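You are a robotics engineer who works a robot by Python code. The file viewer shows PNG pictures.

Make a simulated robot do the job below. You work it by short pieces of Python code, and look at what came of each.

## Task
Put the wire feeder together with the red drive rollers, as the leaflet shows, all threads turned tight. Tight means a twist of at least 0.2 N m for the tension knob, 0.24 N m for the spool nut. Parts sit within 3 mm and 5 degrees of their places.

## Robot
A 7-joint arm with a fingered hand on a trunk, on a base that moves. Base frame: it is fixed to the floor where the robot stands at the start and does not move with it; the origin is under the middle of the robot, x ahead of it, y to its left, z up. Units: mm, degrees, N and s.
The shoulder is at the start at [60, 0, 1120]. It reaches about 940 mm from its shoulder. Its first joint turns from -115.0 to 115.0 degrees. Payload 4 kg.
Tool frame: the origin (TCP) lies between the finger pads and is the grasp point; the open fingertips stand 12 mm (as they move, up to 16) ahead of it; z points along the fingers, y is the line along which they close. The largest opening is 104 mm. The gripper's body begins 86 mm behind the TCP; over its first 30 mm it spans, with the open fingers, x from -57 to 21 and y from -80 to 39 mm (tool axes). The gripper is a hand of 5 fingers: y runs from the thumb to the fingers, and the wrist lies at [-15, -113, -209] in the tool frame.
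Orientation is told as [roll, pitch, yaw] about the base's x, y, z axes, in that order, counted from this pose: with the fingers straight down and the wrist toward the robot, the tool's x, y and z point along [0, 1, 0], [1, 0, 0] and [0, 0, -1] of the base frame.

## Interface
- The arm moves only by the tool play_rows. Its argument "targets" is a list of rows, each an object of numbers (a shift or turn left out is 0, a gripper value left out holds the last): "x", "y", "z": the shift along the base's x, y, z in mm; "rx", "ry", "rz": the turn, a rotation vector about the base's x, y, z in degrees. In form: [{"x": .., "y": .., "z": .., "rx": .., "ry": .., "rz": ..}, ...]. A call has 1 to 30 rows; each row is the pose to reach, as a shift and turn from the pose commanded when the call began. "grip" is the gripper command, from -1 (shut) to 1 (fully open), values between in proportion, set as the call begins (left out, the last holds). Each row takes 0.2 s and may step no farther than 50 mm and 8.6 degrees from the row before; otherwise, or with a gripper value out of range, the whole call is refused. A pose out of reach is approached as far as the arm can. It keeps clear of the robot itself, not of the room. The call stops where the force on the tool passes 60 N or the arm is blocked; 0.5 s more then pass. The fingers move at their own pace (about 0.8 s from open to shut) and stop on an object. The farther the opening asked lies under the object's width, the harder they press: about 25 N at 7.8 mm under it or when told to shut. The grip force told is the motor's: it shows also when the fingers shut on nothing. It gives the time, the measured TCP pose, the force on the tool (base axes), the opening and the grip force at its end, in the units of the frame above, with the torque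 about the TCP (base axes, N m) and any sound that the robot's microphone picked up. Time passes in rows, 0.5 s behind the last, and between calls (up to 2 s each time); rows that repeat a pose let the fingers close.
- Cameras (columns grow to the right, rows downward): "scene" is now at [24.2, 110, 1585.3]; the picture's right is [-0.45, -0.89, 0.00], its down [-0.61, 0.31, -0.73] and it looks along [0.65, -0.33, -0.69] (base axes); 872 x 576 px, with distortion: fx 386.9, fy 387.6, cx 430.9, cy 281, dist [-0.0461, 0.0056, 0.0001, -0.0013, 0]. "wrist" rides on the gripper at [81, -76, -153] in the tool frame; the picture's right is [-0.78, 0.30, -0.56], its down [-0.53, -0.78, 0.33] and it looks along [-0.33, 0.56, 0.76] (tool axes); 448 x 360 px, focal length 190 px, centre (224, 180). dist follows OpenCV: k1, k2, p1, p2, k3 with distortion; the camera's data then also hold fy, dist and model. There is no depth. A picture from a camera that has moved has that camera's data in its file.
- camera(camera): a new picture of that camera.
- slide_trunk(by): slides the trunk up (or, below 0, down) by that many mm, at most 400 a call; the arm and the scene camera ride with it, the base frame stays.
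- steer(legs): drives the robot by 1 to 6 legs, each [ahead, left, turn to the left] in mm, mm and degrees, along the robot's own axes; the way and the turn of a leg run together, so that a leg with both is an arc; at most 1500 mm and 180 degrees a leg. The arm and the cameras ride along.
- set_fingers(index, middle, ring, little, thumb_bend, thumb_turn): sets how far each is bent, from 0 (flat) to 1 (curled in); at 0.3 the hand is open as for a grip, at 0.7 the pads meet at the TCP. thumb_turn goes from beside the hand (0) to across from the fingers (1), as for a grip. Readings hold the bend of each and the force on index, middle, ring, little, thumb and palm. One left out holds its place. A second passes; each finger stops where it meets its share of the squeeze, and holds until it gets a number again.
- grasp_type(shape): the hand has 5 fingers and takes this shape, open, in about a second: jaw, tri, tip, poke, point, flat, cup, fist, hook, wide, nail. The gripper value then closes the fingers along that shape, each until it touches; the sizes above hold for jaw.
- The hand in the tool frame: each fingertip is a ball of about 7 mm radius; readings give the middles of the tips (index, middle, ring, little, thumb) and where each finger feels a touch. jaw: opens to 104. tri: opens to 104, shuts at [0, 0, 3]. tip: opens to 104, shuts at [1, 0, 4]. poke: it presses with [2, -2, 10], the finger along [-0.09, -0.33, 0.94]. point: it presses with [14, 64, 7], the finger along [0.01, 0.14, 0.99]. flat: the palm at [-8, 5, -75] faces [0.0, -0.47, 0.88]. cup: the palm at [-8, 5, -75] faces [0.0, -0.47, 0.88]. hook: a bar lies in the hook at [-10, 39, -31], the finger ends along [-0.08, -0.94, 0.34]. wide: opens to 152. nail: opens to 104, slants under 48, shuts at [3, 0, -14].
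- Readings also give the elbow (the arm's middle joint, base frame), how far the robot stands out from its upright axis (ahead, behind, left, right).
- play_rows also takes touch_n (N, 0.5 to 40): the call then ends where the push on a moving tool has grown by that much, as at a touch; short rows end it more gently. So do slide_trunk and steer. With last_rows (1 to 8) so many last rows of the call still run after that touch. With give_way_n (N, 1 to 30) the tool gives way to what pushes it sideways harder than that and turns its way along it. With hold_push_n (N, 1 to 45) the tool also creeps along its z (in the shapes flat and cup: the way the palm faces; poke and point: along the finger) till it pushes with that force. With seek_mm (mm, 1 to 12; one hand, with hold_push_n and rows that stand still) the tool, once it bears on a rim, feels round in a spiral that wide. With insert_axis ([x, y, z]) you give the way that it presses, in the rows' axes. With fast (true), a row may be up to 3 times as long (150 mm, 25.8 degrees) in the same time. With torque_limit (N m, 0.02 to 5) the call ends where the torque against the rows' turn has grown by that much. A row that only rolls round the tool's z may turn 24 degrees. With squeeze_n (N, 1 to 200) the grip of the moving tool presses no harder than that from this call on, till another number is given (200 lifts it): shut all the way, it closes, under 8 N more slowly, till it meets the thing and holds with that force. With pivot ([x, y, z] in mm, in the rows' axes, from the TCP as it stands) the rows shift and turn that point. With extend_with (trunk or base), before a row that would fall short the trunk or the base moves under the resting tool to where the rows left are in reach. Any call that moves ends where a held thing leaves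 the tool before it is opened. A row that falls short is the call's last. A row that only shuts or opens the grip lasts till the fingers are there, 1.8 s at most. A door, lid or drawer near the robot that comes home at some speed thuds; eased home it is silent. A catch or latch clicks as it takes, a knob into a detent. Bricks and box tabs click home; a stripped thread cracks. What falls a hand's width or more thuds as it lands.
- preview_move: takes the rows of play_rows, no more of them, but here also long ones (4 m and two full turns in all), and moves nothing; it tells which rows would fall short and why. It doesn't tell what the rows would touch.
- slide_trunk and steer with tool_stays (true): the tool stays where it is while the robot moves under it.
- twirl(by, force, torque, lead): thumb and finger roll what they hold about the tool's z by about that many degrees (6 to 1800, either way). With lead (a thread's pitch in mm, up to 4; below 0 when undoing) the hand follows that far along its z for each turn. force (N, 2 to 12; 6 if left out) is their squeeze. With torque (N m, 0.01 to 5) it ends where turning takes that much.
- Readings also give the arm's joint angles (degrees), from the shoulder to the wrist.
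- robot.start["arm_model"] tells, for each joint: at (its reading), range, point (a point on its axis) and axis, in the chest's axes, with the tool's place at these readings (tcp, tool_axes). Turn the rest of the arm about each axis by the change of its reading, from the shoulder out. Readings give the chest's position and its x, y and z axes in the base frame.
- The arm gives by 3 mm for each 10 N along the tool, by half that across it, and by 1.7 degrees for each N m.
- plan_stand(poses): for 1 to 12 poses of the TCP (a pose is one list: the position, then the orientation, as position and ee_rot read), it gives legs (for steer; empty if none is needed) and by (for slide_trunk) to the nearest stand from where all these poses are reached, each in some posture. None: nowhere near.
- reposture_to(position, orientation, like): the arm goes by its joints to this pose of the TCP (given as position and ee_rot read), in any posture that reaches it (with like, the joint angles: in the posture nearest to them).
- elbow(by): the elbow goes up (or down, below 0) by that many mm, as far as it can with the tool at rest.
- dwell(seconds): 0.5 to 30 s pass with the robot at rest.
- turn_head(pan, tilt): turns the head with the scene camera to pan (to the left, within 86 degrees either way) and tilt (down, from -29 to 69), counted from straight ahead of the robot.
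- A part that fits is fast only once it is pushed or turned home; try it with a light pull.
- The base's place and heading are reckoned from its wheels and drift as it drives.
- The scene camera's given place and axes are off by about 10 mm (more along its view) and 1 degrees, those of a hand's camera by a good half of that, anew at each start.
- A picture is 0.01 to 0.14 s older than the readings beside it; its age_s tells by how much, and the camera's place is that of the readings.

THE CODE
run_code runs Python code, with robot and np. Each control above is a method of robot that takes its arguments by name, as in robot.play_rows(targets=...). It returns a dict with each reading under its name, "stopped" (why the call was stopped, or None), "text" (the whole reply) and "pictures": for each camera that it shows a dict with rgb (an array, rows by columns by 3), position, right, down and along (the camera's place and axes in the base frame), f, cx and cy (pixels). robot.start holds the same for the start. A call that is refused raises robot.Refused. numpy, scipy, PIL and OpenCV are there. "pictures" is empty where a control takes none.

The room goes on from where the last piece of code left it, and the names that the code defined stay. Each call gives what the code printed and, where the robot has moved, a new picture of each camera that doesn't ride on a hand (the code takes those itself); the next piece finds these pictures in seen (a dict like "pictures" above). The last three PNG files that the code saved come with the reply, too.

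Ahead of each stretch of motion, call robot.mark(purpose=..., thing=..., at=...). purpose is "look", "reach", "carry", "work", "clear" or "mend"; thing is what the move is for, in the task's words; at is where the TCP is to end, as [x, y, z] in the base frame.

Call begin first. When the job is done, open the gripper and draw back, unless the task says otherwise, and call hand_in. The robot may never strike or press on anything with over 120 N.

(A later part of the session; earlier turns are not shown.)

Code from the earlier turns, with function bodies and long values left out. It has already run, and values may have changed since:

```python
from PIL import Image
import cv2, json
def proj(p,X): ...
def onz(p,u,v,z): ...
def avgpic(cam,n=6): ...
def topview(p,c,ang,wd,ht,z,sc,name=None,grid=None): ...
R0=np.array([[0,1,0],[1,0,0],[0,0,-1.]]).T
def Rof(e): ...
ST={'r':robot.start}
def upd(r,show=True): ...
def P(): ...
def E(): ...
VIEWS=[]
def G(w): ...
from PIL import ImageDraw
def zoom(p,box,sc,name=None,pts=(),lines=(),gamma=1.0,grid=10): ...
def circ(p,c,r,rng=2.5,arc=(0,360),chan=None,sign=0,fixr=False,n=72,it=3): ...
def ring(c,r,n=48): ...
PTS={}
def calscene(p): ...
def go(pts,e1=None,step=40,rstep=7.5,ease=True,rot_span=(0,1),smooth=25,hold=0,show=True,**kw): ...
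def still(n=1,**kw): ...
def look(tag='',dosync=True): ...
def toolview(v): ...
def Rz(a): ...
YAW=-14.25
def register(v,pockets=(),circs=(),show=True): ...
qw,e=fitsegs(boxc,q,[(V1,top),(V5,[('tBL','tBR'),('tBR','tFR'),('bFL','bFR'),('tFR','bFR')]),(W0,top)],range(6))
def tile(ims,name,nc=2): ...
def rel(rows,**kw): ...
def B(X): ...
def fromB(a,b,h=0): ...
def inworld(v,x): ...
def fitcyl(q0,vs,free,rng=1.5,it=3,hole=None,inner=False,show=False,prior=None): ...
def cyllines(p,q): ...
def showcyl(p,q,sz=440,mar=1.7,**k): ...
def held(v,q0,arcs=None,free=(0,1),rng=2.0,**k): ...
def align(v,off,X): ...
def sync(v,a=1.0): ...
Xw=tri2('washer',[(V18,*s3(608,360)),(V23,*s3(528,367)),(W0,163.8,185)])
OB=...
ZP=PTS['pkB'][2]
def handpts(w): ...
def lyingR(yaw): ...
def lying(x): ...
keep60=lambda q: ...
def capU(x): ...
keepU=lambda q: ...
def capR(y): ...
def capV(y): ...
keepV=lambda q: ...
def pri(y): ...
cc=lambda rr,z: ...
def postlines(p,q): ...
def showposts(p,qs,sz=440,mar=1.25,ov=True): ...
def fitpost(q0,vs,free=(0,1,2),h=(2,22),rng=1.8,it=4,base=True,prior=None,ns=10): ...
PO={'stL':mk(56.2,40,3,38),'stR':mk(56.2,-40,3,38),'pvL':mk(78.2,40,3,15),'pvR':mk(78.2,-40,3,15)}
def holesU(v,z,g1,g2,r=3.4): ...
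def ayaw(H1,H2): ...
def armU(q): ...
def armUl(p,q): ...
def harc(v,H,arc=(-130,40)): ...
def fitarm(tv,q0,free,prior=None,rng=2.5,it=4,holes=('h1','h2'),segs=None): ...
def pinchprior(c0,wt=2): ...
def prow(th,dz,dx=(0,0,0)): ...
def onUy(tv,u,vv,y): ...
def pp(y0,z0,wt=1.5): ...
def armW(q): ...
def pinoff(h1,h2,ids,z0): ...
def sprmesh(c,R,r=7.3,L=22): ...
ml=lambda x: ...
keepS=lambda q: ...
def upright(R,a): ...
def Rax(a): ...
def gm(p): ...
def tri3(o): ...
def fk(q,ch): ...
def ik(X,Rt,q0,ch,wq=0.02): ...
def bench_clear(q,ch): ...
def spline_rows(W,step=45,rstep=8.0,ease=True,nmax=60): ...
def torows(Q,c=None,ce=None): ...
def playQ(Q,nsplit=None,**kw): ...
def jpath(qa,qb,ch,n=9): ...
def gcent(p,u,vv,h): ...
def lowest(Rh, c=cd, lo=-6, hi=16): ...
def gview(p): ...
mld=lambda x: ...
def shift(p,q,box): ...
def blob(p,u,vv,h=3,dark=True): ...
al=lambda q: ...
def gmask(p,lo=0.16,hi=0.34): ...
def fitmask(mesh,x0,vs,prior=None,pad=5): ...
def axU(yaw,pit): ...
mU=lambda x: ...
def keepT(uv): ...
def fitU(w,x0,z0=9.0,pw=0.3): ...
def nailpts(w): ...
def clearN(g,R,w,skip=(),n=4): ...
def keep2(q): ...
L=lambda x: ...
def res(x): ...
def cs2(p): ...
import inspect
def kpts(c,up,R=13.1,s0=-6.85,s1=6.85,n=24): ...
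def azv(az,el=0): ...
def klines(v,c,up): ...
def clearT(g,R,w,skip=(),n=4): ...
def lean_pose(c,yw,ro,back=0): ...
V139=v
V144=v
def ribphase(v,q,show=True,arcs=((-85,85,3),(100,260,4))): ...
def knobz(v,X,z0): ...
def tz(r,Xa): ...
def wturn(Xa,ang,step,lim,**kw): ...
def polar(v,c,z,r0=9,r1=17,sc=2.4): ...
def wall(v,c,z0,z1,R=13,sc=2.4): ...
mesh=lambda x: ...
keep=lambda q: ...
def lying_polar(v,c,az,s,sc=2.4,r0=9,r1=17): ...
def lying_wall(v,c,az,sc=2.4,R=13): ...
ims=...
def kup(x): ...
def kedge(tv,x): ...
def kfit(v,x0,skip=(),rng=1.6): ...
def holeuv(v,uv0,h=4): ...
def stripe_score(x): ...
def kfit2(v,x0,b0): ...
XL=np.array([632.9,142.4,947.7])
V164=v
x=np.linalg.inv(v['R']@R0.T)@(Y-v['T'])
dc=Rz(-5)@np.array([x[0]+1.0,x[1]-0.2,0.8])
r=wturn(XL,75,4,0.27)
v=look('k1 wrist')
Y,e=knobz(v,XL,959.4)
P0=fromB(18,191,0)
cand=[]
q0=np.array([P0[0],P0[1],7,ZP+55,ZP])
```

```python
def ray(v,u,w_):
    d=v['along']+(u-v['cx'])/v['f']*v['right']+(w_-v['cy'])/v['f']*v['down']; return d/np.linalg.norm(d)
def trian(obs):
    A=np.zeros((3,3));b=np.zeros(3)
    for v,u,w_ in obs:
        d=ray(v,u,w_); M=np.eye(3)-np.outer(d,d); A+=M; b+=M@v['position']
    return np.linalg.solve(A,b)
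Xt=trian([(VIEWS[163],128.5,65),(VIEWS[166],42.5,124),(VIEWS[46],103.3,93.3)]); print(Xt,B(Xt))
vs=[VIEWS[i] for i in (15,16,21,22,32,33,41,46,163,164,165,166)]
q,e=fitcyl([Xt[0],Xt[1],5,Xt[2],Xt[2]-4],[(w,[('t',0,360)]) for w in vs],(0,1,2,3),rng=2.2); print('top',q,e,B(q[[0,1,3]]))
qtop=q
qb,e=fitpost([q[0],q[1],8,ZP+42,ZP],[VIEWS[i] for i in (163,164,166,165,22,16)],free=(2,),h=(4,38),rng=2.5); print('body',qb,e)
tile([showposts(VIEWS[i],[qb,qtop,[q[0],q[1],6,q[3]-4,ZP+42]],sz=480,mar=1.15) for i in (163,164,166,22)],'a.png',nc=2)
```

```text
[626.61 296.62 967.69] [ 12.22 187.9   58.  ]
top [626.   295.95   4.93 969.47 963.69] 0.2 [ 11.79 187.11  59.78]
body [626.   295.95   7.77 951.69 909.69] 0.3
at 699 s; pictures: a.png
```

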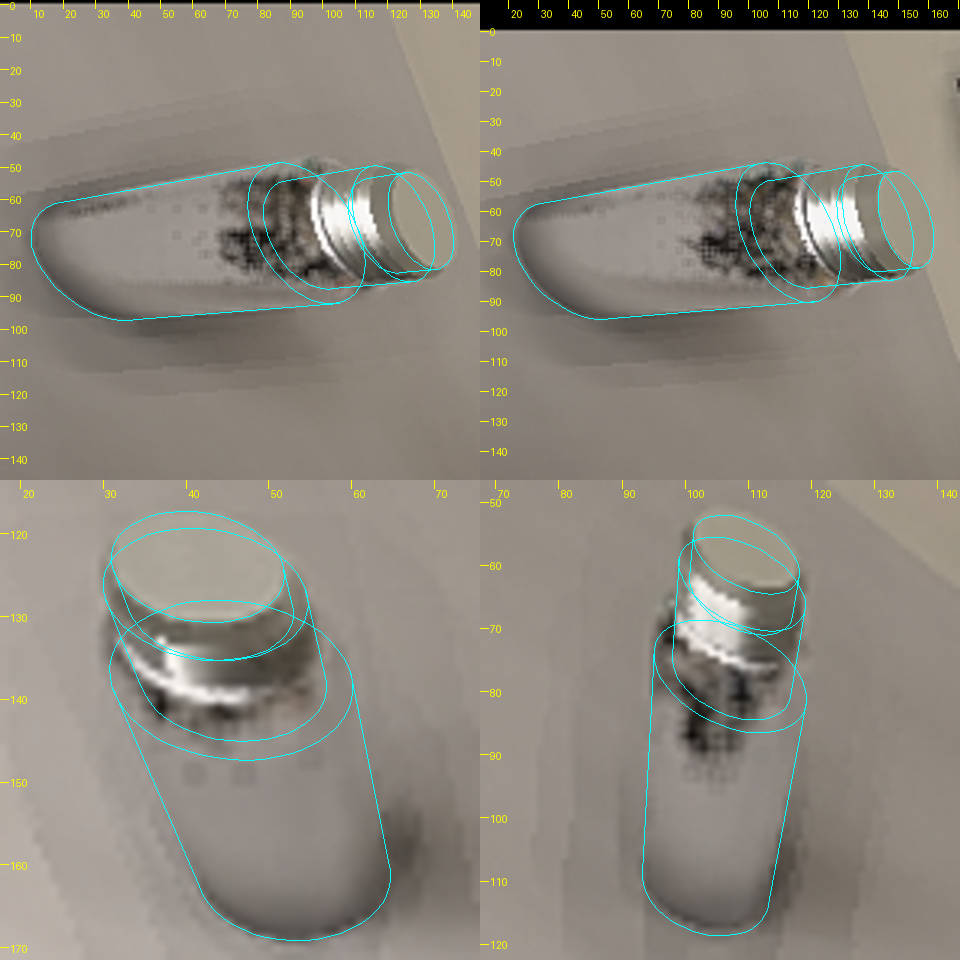

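```python
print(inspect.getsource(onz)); print(onz(V139,216.5,218.7,885.7))
PO['post']=np.array([626.0,296.0,7.9,ZP+60,ZP]); OB['post']=[(626.0,296.0,8,ZP+60)]
def visible(X,maxd=330,xr=(12,436)):
    o=[]
    for i,w in enumerate(VIEWS):
        if 'd' not in w or (X-w['position'])@w['along']<40: continue
        uv=proj(w,X)[0]; dd=np.linalg.norm(X-w['position'])
        if xr[0]<uv[0]<xr[1] and 20<uv[1]<340 and dd<maxd and (uv[0]<232 or uv[1]<135 or (uv[1]>262 and uv[0]<325)): o.append((i,round(dd),np.round(uv).tolist()))
    return o
Xw=np.array([527.4,-278.2,879.0]); vw=visible(Xw); print(vw)
idx=[i for i,_,_ in sorted(vw,key=lambda a:a[1])[:12]]
qw=[527.4,-278.2,24,879,876,8.5]
ims=[]
for i in idx:
    im=showcyl(VIEWS[i],qw,sz=300,mar=1.4); ImageDraw.Draw(im).text((5,285),str(i),fill=(255,255,255)); ims.append(im)
tile(ims,'a.png',nc=4)
```

```text
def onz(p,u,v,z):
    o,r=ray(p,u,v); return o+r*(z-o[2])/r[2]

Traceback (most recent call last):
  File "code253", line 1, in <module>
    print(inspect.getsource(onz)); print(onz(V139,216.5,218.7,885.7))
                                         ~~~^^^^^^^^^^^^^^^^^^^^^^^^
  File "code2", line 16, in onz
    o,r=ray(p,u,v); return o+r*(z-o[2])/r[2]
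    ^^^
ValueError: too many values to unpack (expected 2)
at 699 s; pictures: none, as the robot has not moved
```

```python
def ray(p,u,v):
    x=(u-p['cx'])/p['f']; y=(v-p['cy'])/p.get('fy',p['f'])
    if p.get('dist') is not None and np.any(p['dist']):
        x,y=cv2.undistortPoints(np.array([[[x,y]]],float),np.eye(3),np.array(p['dist'],float)).ravel()
    d=p['along']+x*p['right']+y*p['down']; return np.array(p['position'],float),d/np.linalg.norm(d)
print(onz(V139,216.5,218.7,885.7))
PO['post']=np.array([626.0,296.0,7.9,ZP+60,ZP]); OB['post']=[(626.0,296.0,8,ZP+60)]
def visible(X,maxd=330,xr=(12,436)):
    o=[]
    for i,w in enumerate(VIEWS):
        if 'd' not in w or (X-w['position'])@w['along']<40: continue
        uv=proj(w,X)[0]; dd=np.linalg.norm(X-w['position'])
        if xr[0]<uv[0]<xr[1] and 20<uv[1]<340 and dd<maxd and (uv[0]<232 or uv[1]<135 or (uv[1]>262 and uv[0]<310)): o.append((i,round(dd),np.round(uv).tolist()))
    return o
Xw=np.array([527.4,-278.2,879.0]); vw=visible(Xw); print(vw)
idx=[i for i,_,_ in sorted(vw,key=lambda a:a[1])[:12]]
qw=[527.4,-278.2,24,879,876,8.5]
ims=[]
for i in idx:
    im=showcyl(VIEWS[i],qw,sz=300,mar=1.4); ImageDraw.Draw(im).text((5,285),str(i),fill=(255,255,255)); ims.append(im)
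tile(ims,'a.png',nc=4)
```

```text
[ 529.54 -149.3   885.7 ]
[(18, 281, [202.0, 120.0]), (23, 243, [175.0, 123.0]), (24, 230, [182.0, 113.0]), (51, 253, [184.0, 125.0]), (52, 235, [194.0, 115.0]), (55, 274, [274.0, 289.0]), (56, 297, [217.0, 280.0]), (57, 292, [226.0, 284.0]), (74, 274, [168.0, 110.0]), (75, 260, [173.0, 101.0]), (76, 228, [176.0, 82.0]), (77, 226, [177.0, 79.0]), (78, 226, [177.0, 79.0]), (79, 238, [171.0, 92.0]), (83, 314, [220.0, 73.0]), (86, 278, [275.0, 314.0]), (87, 262, [292.0, 317.0]), (120, 283, [219.0, 98.0]), (121, 276, [224.0, 92.0]), (129, 316, [290.0, 293.0]), (144, 249, [216.0, 161.0])]
at 699 s; pictures: a.png
```

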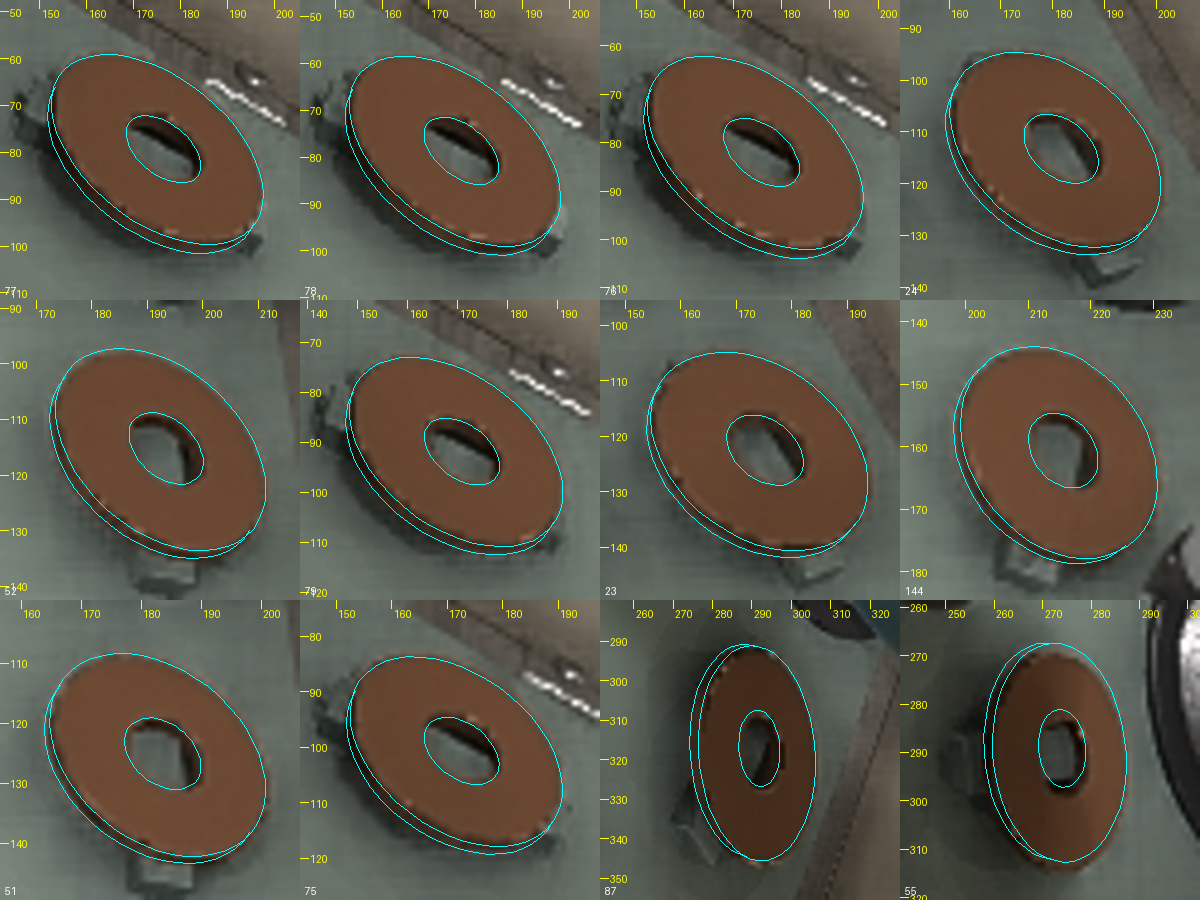

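```python
vs=[VIEWS[i] for i in (77,24,52,79,23,144,51,75,74,87,86,129,120,57)]
qw,e=fitcyl([527.4,-278.2,24,879,876,8.5],[(w,[('t',-80,80),('b',105,255),('h',100,260)]) for w in vs],(0,1,2,3,4,5),rng=1.6); print(qw,e)
print('bench',B(qw[[0,1,3]]))
ims=[Image.fromarray(topview(VIEWS[i],qw[:2],YAW,100,100,875,4.4)).point(lambda a:int(255*(a/255)**0.6)) for i in (144,51,77,87,129,55)]
tile(ims,'a.png',nc=3)
print([ (i,VIEWS[i]['tag']) for i in (144,51,77,87,129,55)])
w=V164; uv=proj(w,qw[[0,1,3]])[0]; zoom(w,(uv[0]-20,uv[1]-20,int(uv[0]-20)+40,int(uv[1]-20)+40),16,'b.png',gamma=0.6)
```

```text
[ 527.06 -279.02   23.8   879.17  875.36    8.46] 0.26
bench [  57.43 -394.53  -30.52]
[(144, 'above k2'), (51, 'hover cap2'), (77, 'nails pressed'), (87, 'grey2 held'), (129, 'above k1'), (55, 'hover cap2 again')]
at 699 s; pictures: a.png, b.png
```

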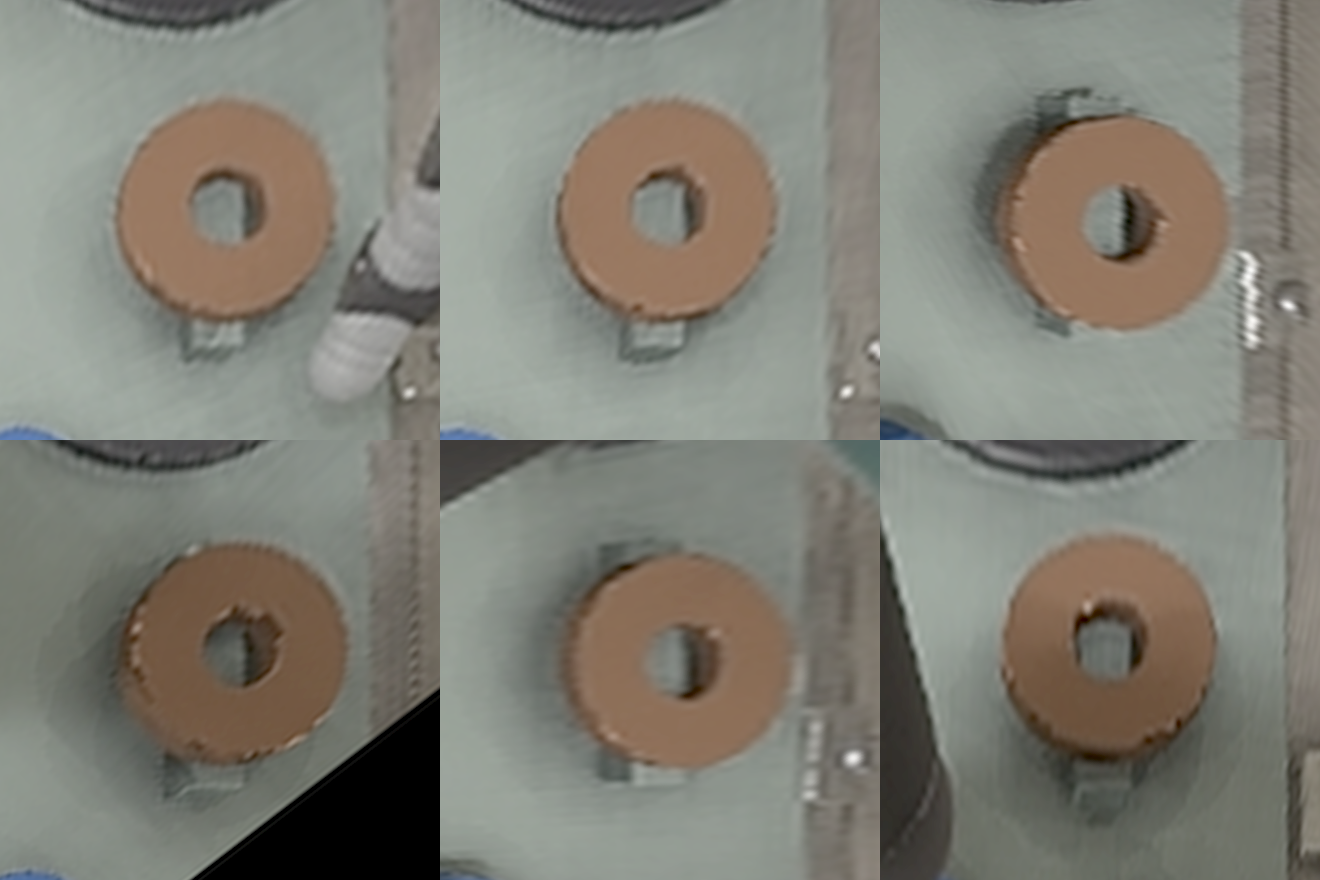

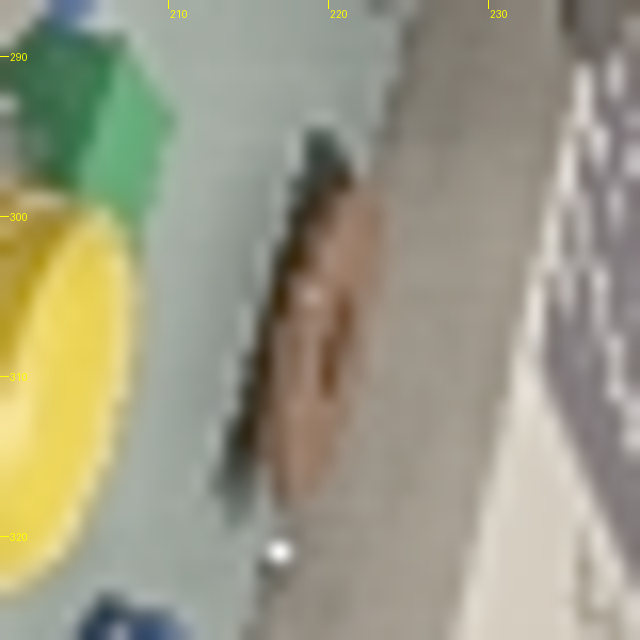

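```python
def tripts(w):
    o=[]
    for nm,p,r in handpts(w):
        if nm=='index':
            f=np.clip((75-p[2])/60,0,1); o.append((nm,p+[0,8*f,0],r)); o.append(('middle',p+[0,-9*f-17*(1-f),0],r))
        elif nm!='middle': o.append((nm,p,r))
    return o
def clearX(pts,g,R,skip=(),n=4):
    res={}
    for nm,p,r in pts:
        X=np.array(g)+R@p; b=B(X)
        d=np.linalg.norm([max(0,-54-b[0],b[0]-94),max(0,-104-b[1],b[1]-250),max(0,b[2])])-r
        if d<res.get('plate',(99,))[0]: res['plate']=(round(float(d),1),nm)
        for k,cs_ in OB.items():
            if k in skip or k=='plate': continue
            for (x,y,rr,zt) in cs_:
                d=np.hypot(max(0,np.hypot(X[0]-x,X[1]-y)-rr),max(0,X[2]-zt))-r
                if d<res.get(k,(99,))[0]: res[k]=(round(float(d),1),nm)
    return sorted([(v_[0],k,v_[1]) for k,v_ in res.items()])[:n]
OB['wrib']=[(*(qw[:2]+s*azv(YAW)[:2]),6,875.2) for s in np.linspace(-24,24,9)]
print(OB['spool'],OB['washer'])
for yw in (-70,-60,-50,-40,20,30,40,50,70):
    print(yw,clearX(tripts(58),[*qw[:2],880.5],Rz(yw),skip=('washer',)),clearX(tripts(104),[*qw[:2],925],Rz(yw),n=2))
for yw in (-30,-10,10,30): print('post',yw,clearX(tripts(58),[626,296,924],Rz(yw)))
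```

```text
[(np.float64(625.5031219989762), np.float64(-297.4257003094903), 50, np.float64(911.9))] [(np.float64(527.3749024108486), np.float64(-278.16230869765724), 24, np.float64(878.9))]
-70 [(4.7, 'ctrl', 'middle'), (12.5, 'wrib', 'index'), (17.2, 'spool', 'index'), (19.0, 'blue2', 'thumb')] [(10.9, 'ctrl', 'middle'), (23.1, 'spool', 'index')]
-60 [(8.4, 'wrib', 'index'), (8.7, 'spool', 'index'), (9.1, 'ctrl', 'middle'), (15.6, 'blue2', 'thumb')] [(13.1, 'ctrl', 'middle'), (13.6, 'spool', 'index')]
-50 [(1.1, 'spool', 'index'), (4.7, 'wrib', 'index'), (14.4, 'blue2', 'thumb'), (14.6, 'ctrl', 'middle')] [(5.7, 'spool', 'index'), (17.2, 'ctrl', 'middle')]
-40 [(-5.1, 'spool', 'index'), (1.7, 'wrib', 'index'), (15.4, 'blue2', 'thumb'), (19.0, 'ctrl', 'little')] [(2.4, 'spool', 'index'), (23.5, 'ctrl', 'middle')]
20 [(-2.9, 'spool', 'middle'), (3.9, 'wrib', 'middle'), (25.0, 'ctrl', 'thumb'), (41.4, 'nut', 'index')] [(2.4, 'spool', 'middle'), (24.9, 'ctrl', 'thumb')]
30 [(3.8, 'spool', 'middle'), (7.4, 'wrib', 'middle'), (19.3, 'ctrl', 'thumb'), (38.0, 'nut', 'index')] [(5.8, 'spool', 'middle'), (18.6, 'ctrl', 'thumb')]
40 [(5.3, 'spool', 'ring'), (11.4, 'wrib', 'middle'), (14.2, 'ctrl', 'thumb'), (36.9, 'nut', 'index')] [(13.8, 'spool', 'middle'), (13.9, 'ctrl', 'thumb')]
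50 [(8.2, 'spool', 'ring'), (10.3, 'ctrl', 'thumb'), (15.6, 'wrib', 'middle'), (38.1, 'nut', 'middle')] [(11.1, 'ctrl', 'thumb'), (23.3, 'spool', 'middle')]
70 [(5.9, 'ctrl', 'thumb'), (8.6, 'spool', 'little'), (22.0, 'wrib', 'thumb'), (36.9, 'blue2', 'index')] [(9.7, 'ctrl', 'thumb'), (42.4, 'nut', 'middle')]
post -30 [(3.3, 'plate', 'thumb'), (9.5, 'post', 'ring'), (52.6, 'gW', 'little'), (82.0, 'knobL', 'little')]
post -10 [(3.3, 'plate', 'thumb'), (9.5, 'post', 'ring'), (54.6, 'gW', 'little'), (84.7, 'knobL', 'palm')]
post 10 [(3.3, 'plate', 'thumb'), (9.5, 'post', 'ring'), (60.9, 'gW', 'thumb'), (92.9, 'knobL', 'palm')]
post 30 [(3.3, 'plate', 'thumb'), (9.5, 'post', 'ring'), (46.5, 'gW', 'thumb'), (89.1, 'rollL', 'thumb')]
at 699 s; pictures: none, as the robot has not moved
```

```python
p=P(); ST['C']=p.copy(); ST['CE']=E(); yw=48
gW_=np.array([*qw[:2],880.6])-Rz(yw)@np.array([-0.9,-0.2,0]); h=np.array([gW_[0],gW_[1],930])
robot.mark(purpose='reach',thing='brake washer',at=[float(a) for a in gW_])
W=[(None,ST['CE']),(p+[0,0,34],[0,0,-46]),([610,20,1008],[0,0,-14]),([552,-190,985],[0,0,34]),(h+[0,4,16],[0,0,46]),(h,[0,0,yw])]
Q=spline_rows(W,step=36,rstep=8); print(len(Q))
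r=upd(robot.play_rows(targets=[dict(x=0,y=0,z=0)]*3+torows(Q),grip=G(50)))
if r['stopped']: ST['C']=P(); ST['CE']=E()
else:
    ST['C']=Q[-1,:3].copy(); ST['CE']=Q[-1,3:].copy()
    r=upd(robot.grasp_type(shape='tri'))
v=look('above washer'); V168=v; register(v)
q,e=fitcyl(qw,[(v,[('t',-80,80),('b',105,255),('h',100,260)])],(0,1),rng=2); print(q,e)
tile([showcyl(v,q,gamma=0.6),zoom(v,(60,60,360,360),1.47,gamma=0.7,grid=50)],'a.png')
```

```text
19
t 705.8 pos [527.1, -278.3, 929.5] rot [0.1, 0.0, 47.4] F [0.9, 0.5, 0.3] T [0.01, -0.01, -0.04] w 50.3 gf 0.1 ff [0.0, 0.0, 0.0, 0.0, 0.0, 0.0] stop None
   >> joints allow a turn about the tool's z of: [260.0, -110.0]
t 706.7 pos [527.1, -278.1, 929.5] rot [0.1, 0.0, 47.4] F [-0.6, 0.2, -0.2] T [0.01, 0.02, 0.03] w 96.3 gf 0.1 ff [0.0, 0.0, 0.1, 0.0, 0.0, 0.0] stop None
view 168 above washer T [ 526.51 -278.68  929.14] E [ 0.1  -0.08 47.44] cmd [ 527.51 -278.22  930.  ] [ 0.  0. 48.] read-cam [1.17 1.16 0.72] tips [[8.1, 55.4, 3.7], [-1.0, -59.2, 2.3]]
  using ['mFR']
  pnp T [ 525.72 -278.65  928.98] E [ 0.12 -0.15 47.47] T-cmd [-1.8  -0.43 -1.02] res [-0.1, -0.0]
[ 526.42 -278.93   23.8   879.17  875.36    8.46] 0.21
at 709 s; pictures: scene, a.png
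```

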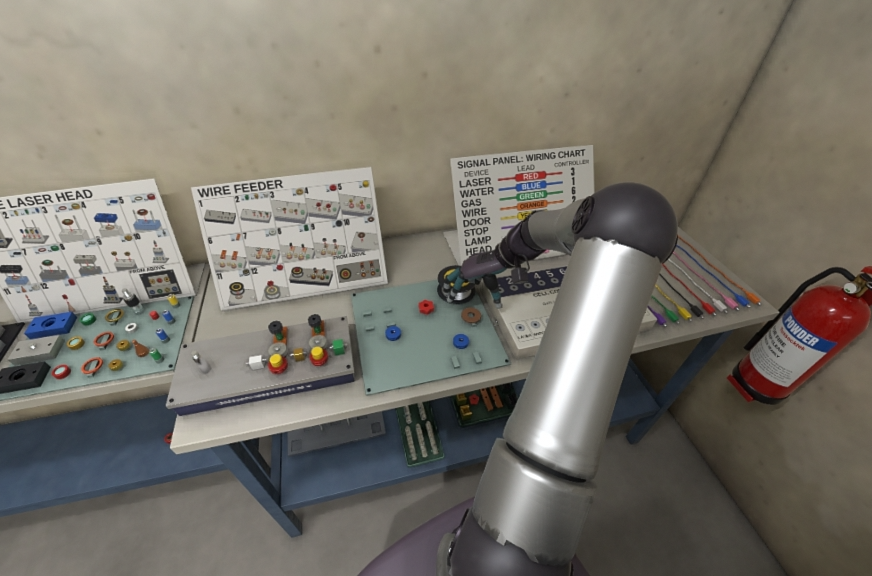

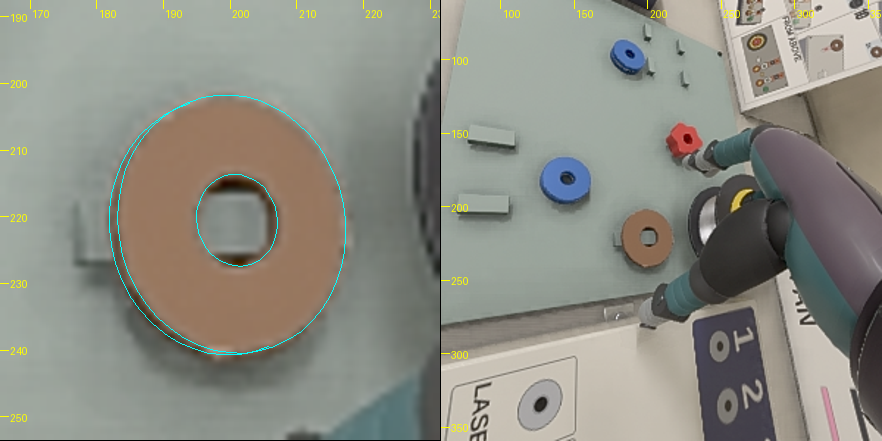

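```python
PTS['washer']=np.array([526.9,-279.0,879.15])
f=circ(V144,[474,-216.7,877.7],17.6,rng=2); print('blue2',f['c'],f['r'],f['n']); PTS['blue2']=f['c']
gW_=np.array([*PTS['washer'][:2],880.7])-Rz(yw)@np.array([-0.9,-0.2,0]); sync(v,0.6)
r=go([gW_+[0,0,22],gW_],[0,0,yw],step=8,grip=G(58))
v=look('at washer'); V169=v; register(v,circs=[('washer',23.8),('blue2',17.6),('blue1',17.6)])
x=np.linalg.inv(v['R']@R0.T)@(PTS['washer']-v['T']); print('washer top in U',x)
qh=held(v,[x[0],x[1],23.8,x[2],x[2]-3.9,8.46],[('t',-70,70),('b',110,230),('h',100,260)])
tv=toolview(v); print(tv['tipsU'][[0,1,4]])
tile([showcyl(tv,qh,gamma=0.6,mar=1.8),zoom(v,(60,60,360,360),1.47,gamma=0.7,grid=50)],'a.png')
```

```text
blue2 [ 474.23 -217.62  877.7 ] 17.891209366721426 63
t 712.9 pos [529.0, -278.3, 881.8] rot [0.1, -0.1, 47.9] F [-0.2, 0.0, -0.4] T [0.01, -0.01, -0.02] w 58.2 gf 0.2 ff [0.0, 0.0, 0.1, 0.0, 0.0, 0.0] stop None
   >> joints allow a turn about the tool's z of: [360.0, -110.0]
view 169 at washer T [ 528.43 -277.88  881.64] E [ 0.1  -0.17 47.92] cmd [ 527.35 -278.2   880.7 ] [ 0.  0. 48.] read-cam [ 1.14 -0.83  0.32] tips [[8.9, 35.8, 4.8], [0.1, -37.2, 3.1]]
  using ['mFR', 'washer', 'blue2', 'blue1']
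  pnp T [ 527.65 -277.34  882.01] E [ 0.1 -0.2 47.9] T-cmd [0.3  0.86 1.31] res [-0.3, -0.0, 0.1, -0.1, 0.3, -0.1, 0.0, 0.2]
washer top in U [-1.75 -0.56 -2.86]
  in hand [-1.85 -0.76 23.8  -2.86 -6.76  8.46] 0.12
[[ 35.8   8.9  -4.8]
 [ 36.7  -9.4  -4.6]
 [-37.2   0.1  -3.1]]
at 713 s; pictures: scene, a.png
```

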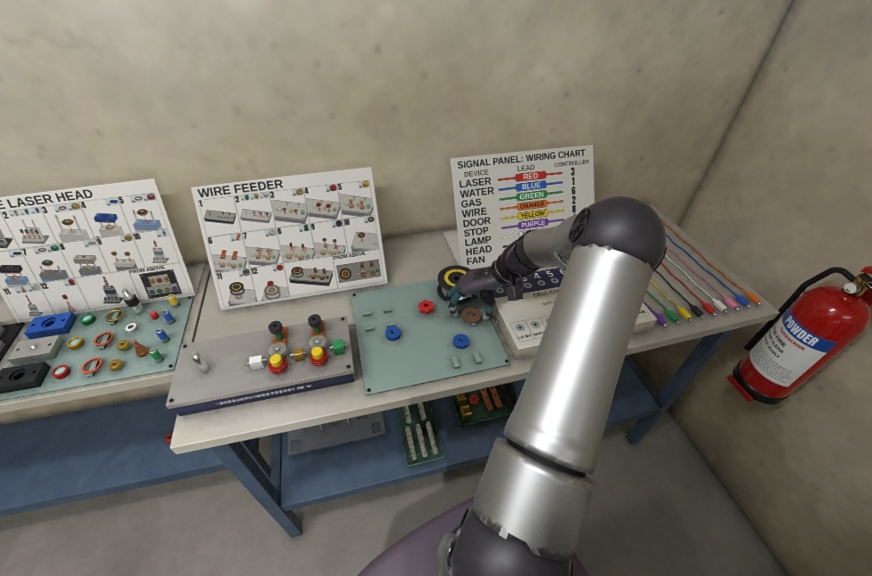

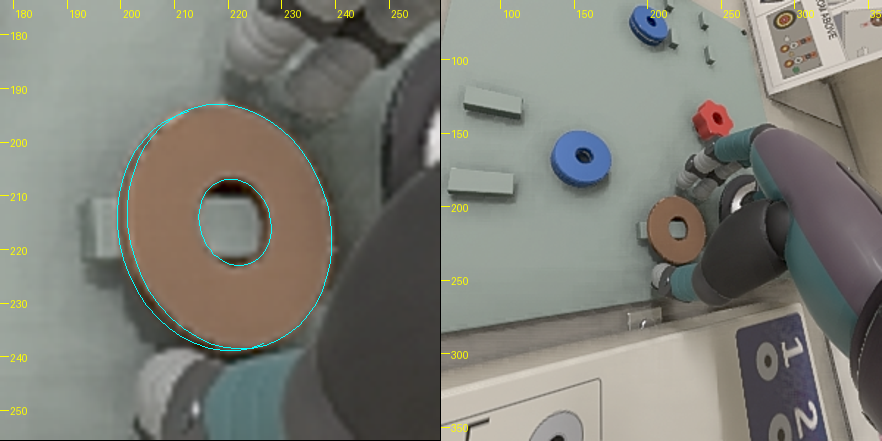

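```python
dc=Rz(yw)@np.array([-0.8,-0.5,-1.3])
r=rel([dc,dc,dc,dc],grip=-1,squeeze_n=5)
for k in range(3):
    if r['finger forces'][4]>3.8: break
    r=still(3)
print(r['fingertips'])
v=look('washer held'); V170=v; WA=[('t',-70,70),('b',115,225),('h',100,260)]
qa=held(v,[-1,-0.3,23.8,-1.6,-5.5,8.46],WA); im1=showcyl(toolview(v),qa,gamma=0.6,mar=1.5)
if r['finger forces'][4]>3:
    robot.mark(purpose='carry',thing='brake washer',at=[626.0,296.0,924.0])
    r=rel([[0,0,2],[0,0,4],[0,0,5]]+[[0,0,5]]*4); print(r['fingertips'])
    v=look('washer lifted'); V171=v; qb=held(v,qa,WA); im2=showcyl(toolview(v),qb,gamma=0.6,mar=1.5); tile([im1,im2],'a.png')
```

```text
t 714.3 pos [528.5, -276.7, 880.6] rot [0.2, -0.1, 47.8] F [-0.7, -0.1, 0.0] T [-0.04, 0.01, -0.02] w 41.2 gf 5.3 ff [2.2, 2.6, 0.0, 0.0, 4.7, 0.0] stop None
   >> mean force: [0.12, -0.07, 0.17] | touch: [[5.7, 23.2, 4.2], [-7.8, 21.8, 3.7], -, -, [-0.7, -23.7, 3.8]] | joints allow a turn about the tool's z of: [360.0, -110.0]
[[9.6, 27.3, 4.4], [-9.5, 27.3, 3.7], [-24.5, -7.0, -58.7], [-36.4, -7.6, -64.3], [-0.2, -30.6, 3.6]]
view 170 washer held T [ 528.21 -277.65  879.89] E [ 0.16 -0.16 47.85] cmd [ 527.19 -279.13  879.4 ] [ 0.  0. 48.] read-cam [0.57 1.9  1.41] tips [[9.6, 27.3, 4.4], [-0.2, -30.6, 3.6]]
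  in hand [-0.09 -0.63 23.8  -1.6  -5.5   8.46] 0.25
t 715.9 pos [527.7, -277.7, 885.1] rot [0.2, -0.1, 47.8] F [0.1, 0.1, 1.2] T [-0.01, -0.05, 0.03] w 41.1 gf 5.6 ff [2.3, 2.5, 0.0, 0.1, 4.8, 0.0] stop None
   >> mean force: [0.24, -0.08, -0.23] | touch: [[6.0, 21.8, 4.1], [-7.5, 21.9, 4.4], -, -, [0.0, -24.1, 2.9]] | joints allow a turn about the tool's z of: [360.0, -110.0]
[[9.6, 27.3, 4.4], [-9.5, 27.3, 3.7], [-24.7, -6.9, -62.5], [-36.5, -5.4, -69.4], [-0.2, -30.6, 3.6]]
view 171 washer lifted T [ 527.82 -278.23  885.01] E [ 0.19 -0.15 47.86] cmd [ 527.19 -279.13  884.4 ] [ 0.  0. 48.] read-cam [-0.24  1.06  0.18] tips [[9.6, 27.3, 4.4], [-0.2, -30.6, 3.6]]
  in hand [-0.48 -0.62 23.8  -1.6  -5.5   8.46] 0.15
at 716 s; pictures: scene, a.png
```

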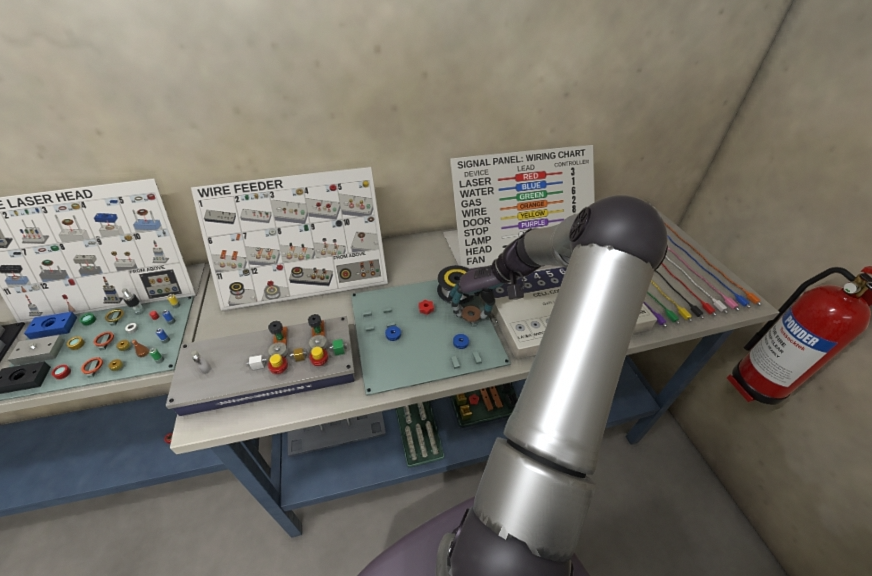

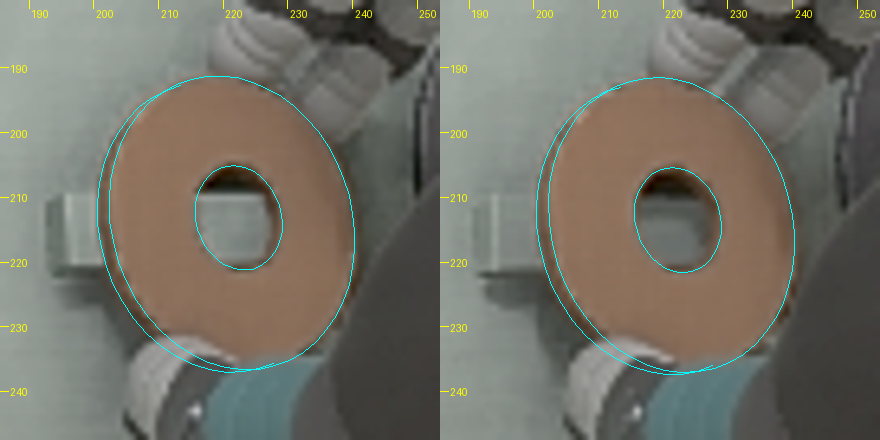

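```python
OB.pop('washer',None)
offw=np.array([-0.8,-0.2,-5.2]); XP=np.array([626.0,296.0,ZP+60]); yp=22
tgt=XP-Rz(yp)@offw; p=ST['C']
W=[(None,ST['CE']),(p+[1,14,30],[0,0,47]),([552,-130,965],[0,0,42]),([588,60,994],[0,0,33]),(tgt+[-6,-45,24],[0,0,23]),(tgt+[0,0,8],[0,0,yp])]
Q=spline_rows(W,step=23.5,rstep=6); print(len(Q),np.linalg.norm(np.diff(Q[:,:3],axis=0),axis=1).max())
cl=[clearX(tripts(44)+[('w',np.array([24*np.cos(a),24*np.sin(a),-3.5]),2) for a in np.arange(0,6.28,0.5)],q_[:3],Rof(q_[3:])@R0.T,n=1,skip=('wrib',)) for q_ in Q]; print([c[0] if c else None for c in cl])
if len(Q)<=30 and min(c[0][0] for c in cl if c)>5:
    robot.mark(purpose='carry',thing='brake washer',at=[626.0,296.0,924.0])
    r=playQ(Q); print(r['joint angles'])
    v=look('washer over post'); V172=v; register(v)
    qh=held(v,qb,WA)
    zoom(v,(0,0,448,360),2.2,'a.png',grid=50)
    zoom(v,(165,180,250,250),10,'b.png',gamma=0.7,lines=postlines(v,[626,296,7.9,ZP+48,ZP])+[proj(v,ring(XP,5))]+cyllines(toolview(v),qh))
```

```text
29 26.21995288386215
[(13.1, 'spool', 'ring'), (23.0, 'spool', 'ring'), (27.1, 'spool', 'w'), (35.0, 'spool', 'w'), (47.9, 'spool', 'w'), (56.1, 'nut', 'middle'), (62.3, 'nut', 'middle'), (71.6, 'nut', 'w'), (76.2, 'blue1', 'index'), (79.3, 'blue1', 'index'), (78.9, 'plate', 'index'), (66.1, 'plate', 'index'), (56.8, 'gG', 'w'), (41.6, 'knobR', 'index'), (25.3, 'knobR', 'index'), (19.1, 'knobR', 'index'), (22.8, 'knobR', 'middle'), (27.3, 'knobR', 'middle'), (32.6, 'knobL', 'index'), (33.6, 'knobL', 'middle'), (36.0, 'knobL', 'middle'), (41.7, 'knobL', 'middle'), (46.3, 'knobL', 'w'), (54.5, 'post', 'index'), (34.9, 'post', 'w'), (20.1, 'post', 'w'), (13.6, 'post', 'w'), (15.1, 'post', 'w'), (14.6, 'post', 'thumb')]
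t 723.0 pos [627.9, 297.4, 984.1] rot [-0.1, 0.1, 21.9] F [0.1, -0.2, 0.0] T [0.01, -0.03, 0.01] w 41.1 gf 4.9 ff [2.3, 2.6, 0.1, 0.1, 4.6, 0.1] stop None
   >> touch: [[5.9, 22.2, 3.4], [-7.0, 21.2, 4.3], -, -, [0.1, -24.0, 2.9]] | joints allow a turn about the tool's z of: [110.0, -110.0]
[-37.9, 42.1, -16.3, 81.6, 17.7, 21.3, -7.0]
view 172 washer over post T [627.59 297.82 983.09] E [-0.11  0.06 21.9 ] cmd [626.67 296.49 982.89] [ 0.  0. 22.] read-cam [ 0.62 -0.84  2.02] tips [[9.6, 27.3, 4.4], [-0.2, -30.6, 3.6]]
  using ['mBL', 'pFL', 'pBL']
  pnp T [626.95 298.02 982.36] E [-0.13  0.05 21.9 ] T-cmd [ 0.28  1.53 -0.53] res [0.1, -0.1, -0.2, 0.1, 0.1, 0.1]
  in hand [-0.57 -0.88 23.8  -1.6  -5.5   8.46] 0.15
at 723 s; pictures: scene, a.png, b.png
```

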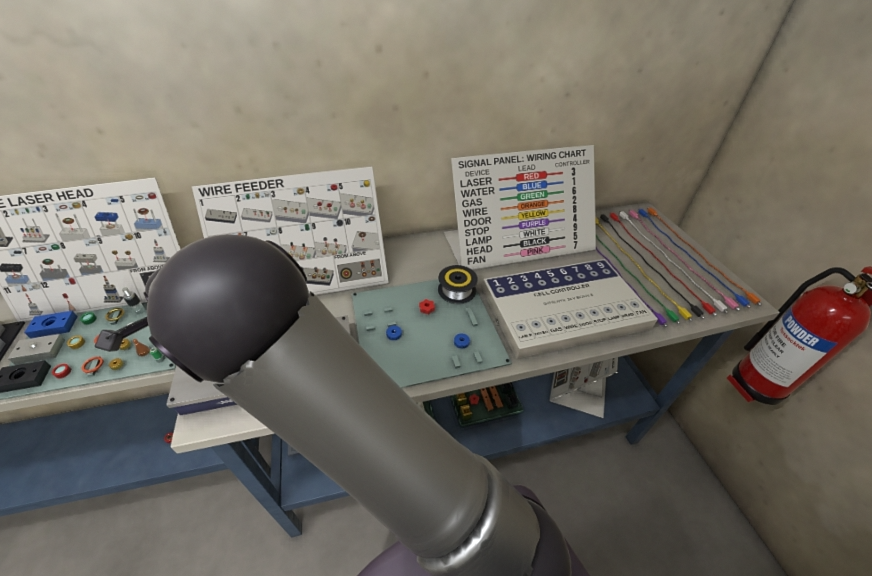

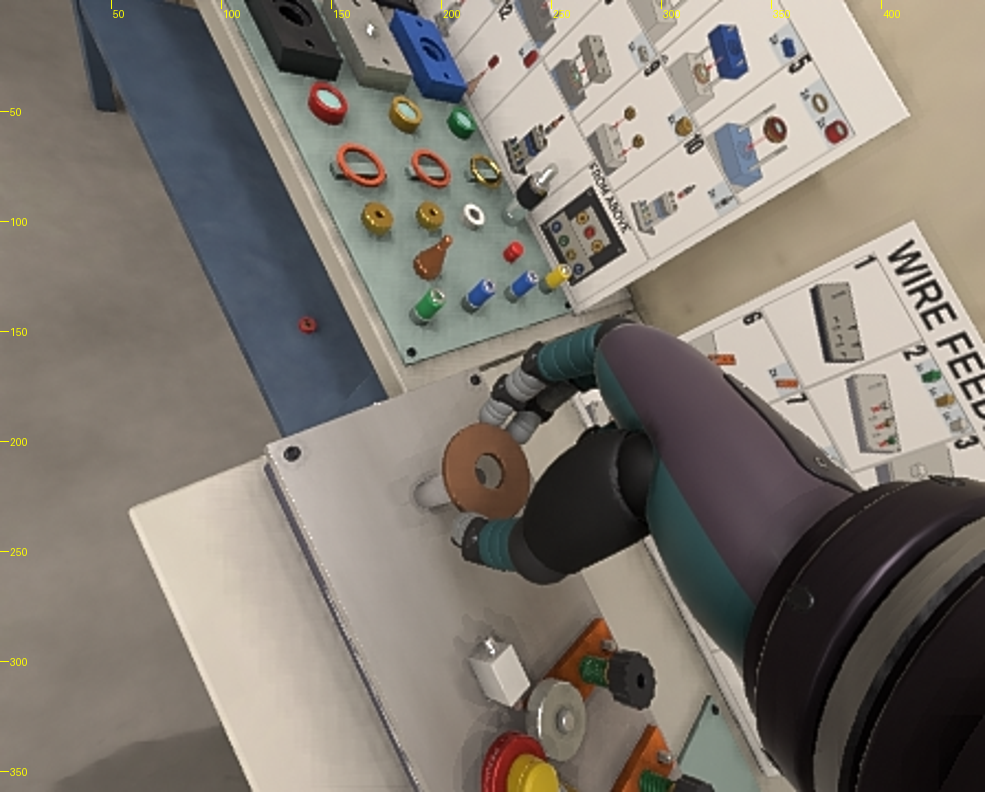

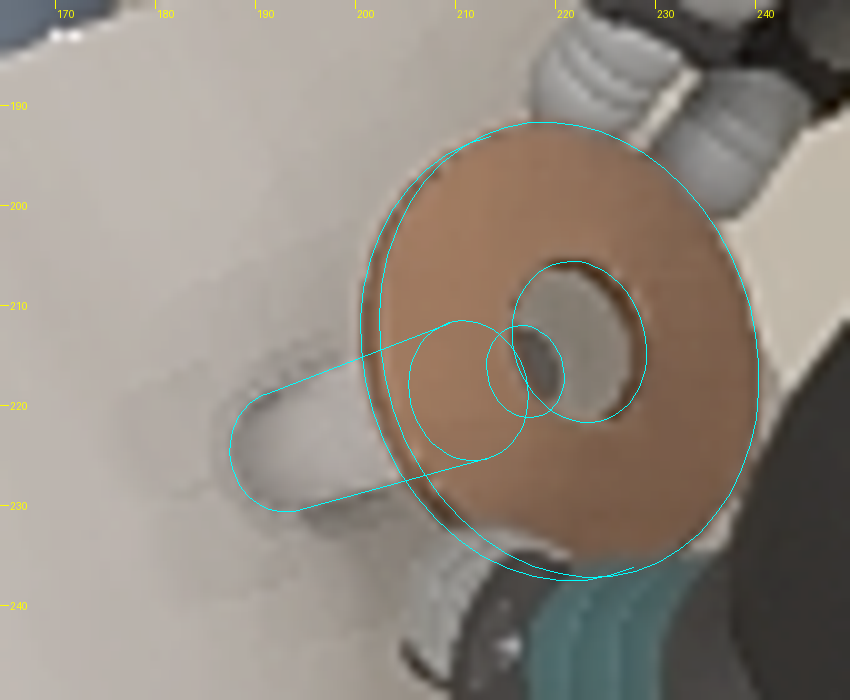

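```python
offw=np.array([-0.7,-0.5,-5.2]); t=align(v,offw,XP); sync(v,0.6); print(t)
r=go([t+[0,0,2],[t[0],t[1],924.5]],[0,0,yp],step=5,ease=False,smooth=0.7,touch_n=3,rot_span=(0,0.15))
v=look('washer down'); V173=v; register(v)
qh2=held(v,qh,WA); print(inworld(v,[qh2[0],qh2[1],-5.5]))
zoom(v,(175,170,270,255),9,'b.png',gamma=0.7,lines=postlines(v,[626,296,7.9,ZP+48,ZP])+[proj(v,ring(XP,5))]+cyllines(toolview(v),qh2))
```

```text
[626.46 296.74 974.89]
t 725.9 pos [628.3, 297.1, 926.4] rot [-0.1, 0.1, 21.9] F [-0.6, 0.2, -0.1] T [0.01, -0.01, 0.02] w 41.0 gf 5.3 ff [2.4, 2.7, 0.0, 0.1, 4.7, 0.0] stop None
   >> touch: [[5.9, 22.1, 4.1], [-7.1, 22.9, 4.4], -, -, [0.1, -23.8, 3.3]] | joints allow a turn about the tool's z of: [110.0, -110.0]
view 173 washer down T [627.9  297.3  925.92] E [-0.05  0.11 21.87] cmd [626.46 296.74 924.5 ] [ 0.  0. 22.] read-cam [ 0.81 -0.4   0.96] tips [[9.6, 27.3, 4.4], [-0.2, -30.6, 3.6]]
  using ['pFL', 'pBL']
  pnp T [626.77 296.37 925.41] E [-0.06  0.14 21.83] T-cmd [ 0.3  -0.37  0.91] res [-0.2, 0.4, 0.3, 0.1]
  in hand [-0.43 -0.76 23.8  -1.6  -5.5   8.46] 0.32
[626.63 295.5  919.91]
at 726 s; pictures: scene, b.png
```

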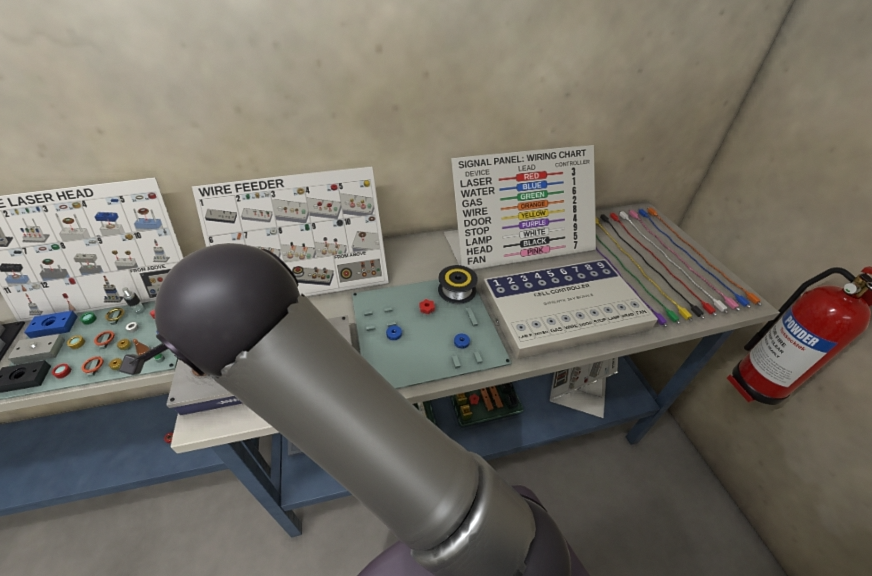

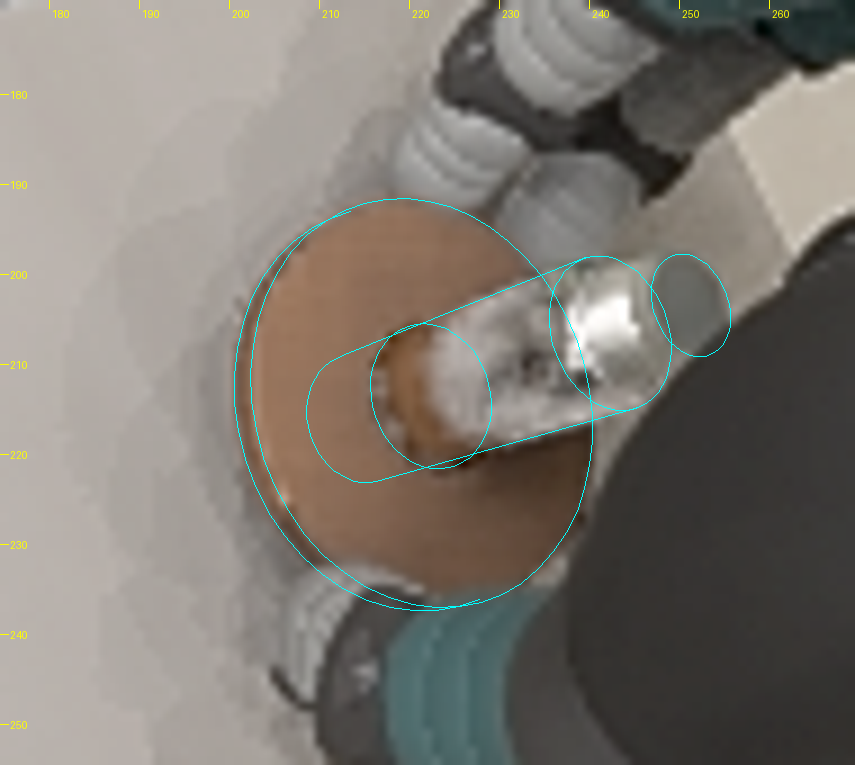

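```python
Xs=np.array([625.5,-297.4,890.0]); vw=visible(Xs,420); print(vw)
idx=[i for i,_,_ in sorted(vw,key=lambda a:a[1])[:8]]+[144,168,163,156]
ims=[]
for i in idx:
    im=showcyl(VIEWS[i],[625.5,-297.4,50,911.7,866,8.5],sz=330,mar=1.25,gamma=0.6); ImageDraw.Draw(im).text((5,315),str(i),fill=(255,255,255)); ims.append(im)
tile(ims,'a.png',nc=4)
s=calscene(avgpic('scene',8)); SC_sp=s; showcyl(s,[625.5,-297.4,50,911.7,866,8.5],sz=700,mar=1.3,gamma=0.7).save('b.png')
```

```text
[(2, 318, [272.0, 278.0]), (3, 285, [308.0, 270.0]), (4, 285, [308.0, 270.0]), (18, 316, [164.0, 52.0]), (23, 283, [128.0, 41.0]), (24, 273, [132.0, 26.0]), (51, 313, [177.0, 57.0]), (52, 299, [186.0, 42.0]), (56, 390, [238.0, 270.0]), (57, 387, [245.0, 273.0]), (68, 366, [238.0, 79.0]), (69, 356, [246.0, 69.0]), (74, 272, [75.0, 57.0]), (75, 259, [73.0, 41.0]), (79, 235, [52.0, 25.0]), (82, 336, [148.0, 31.0]), (90, 351, [265.0, 127.0]), (91, 337, [278.0, 117.0]), (92, 338, [278.0, 117.0]), (95, 262, [186.0, 103.0]), (96, 248, [193.0, 88.0]), (97, 248, [193.0, 88.0]), (98, 290, [238.0, 134.0]), (99, 281, [237.0, 121.0]), (100, 281, [237.0, 122.0]), (120, 282, [154.0, 34.0]), (121, 276, [157.0, 24.0]), (138, 300, [297.0, 113.0]), (144, 308, [227.0, 101.0]), (145, 308, [253.0, 104.0]), (156, 329, [318.0, 123.0]), (157, 317, [341.0, 110.0]), (159, 298, [300.0, 114.0]), (160, 290, [299.0, 100.0])]
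at 726 s; pictures: a.png, b.png
```

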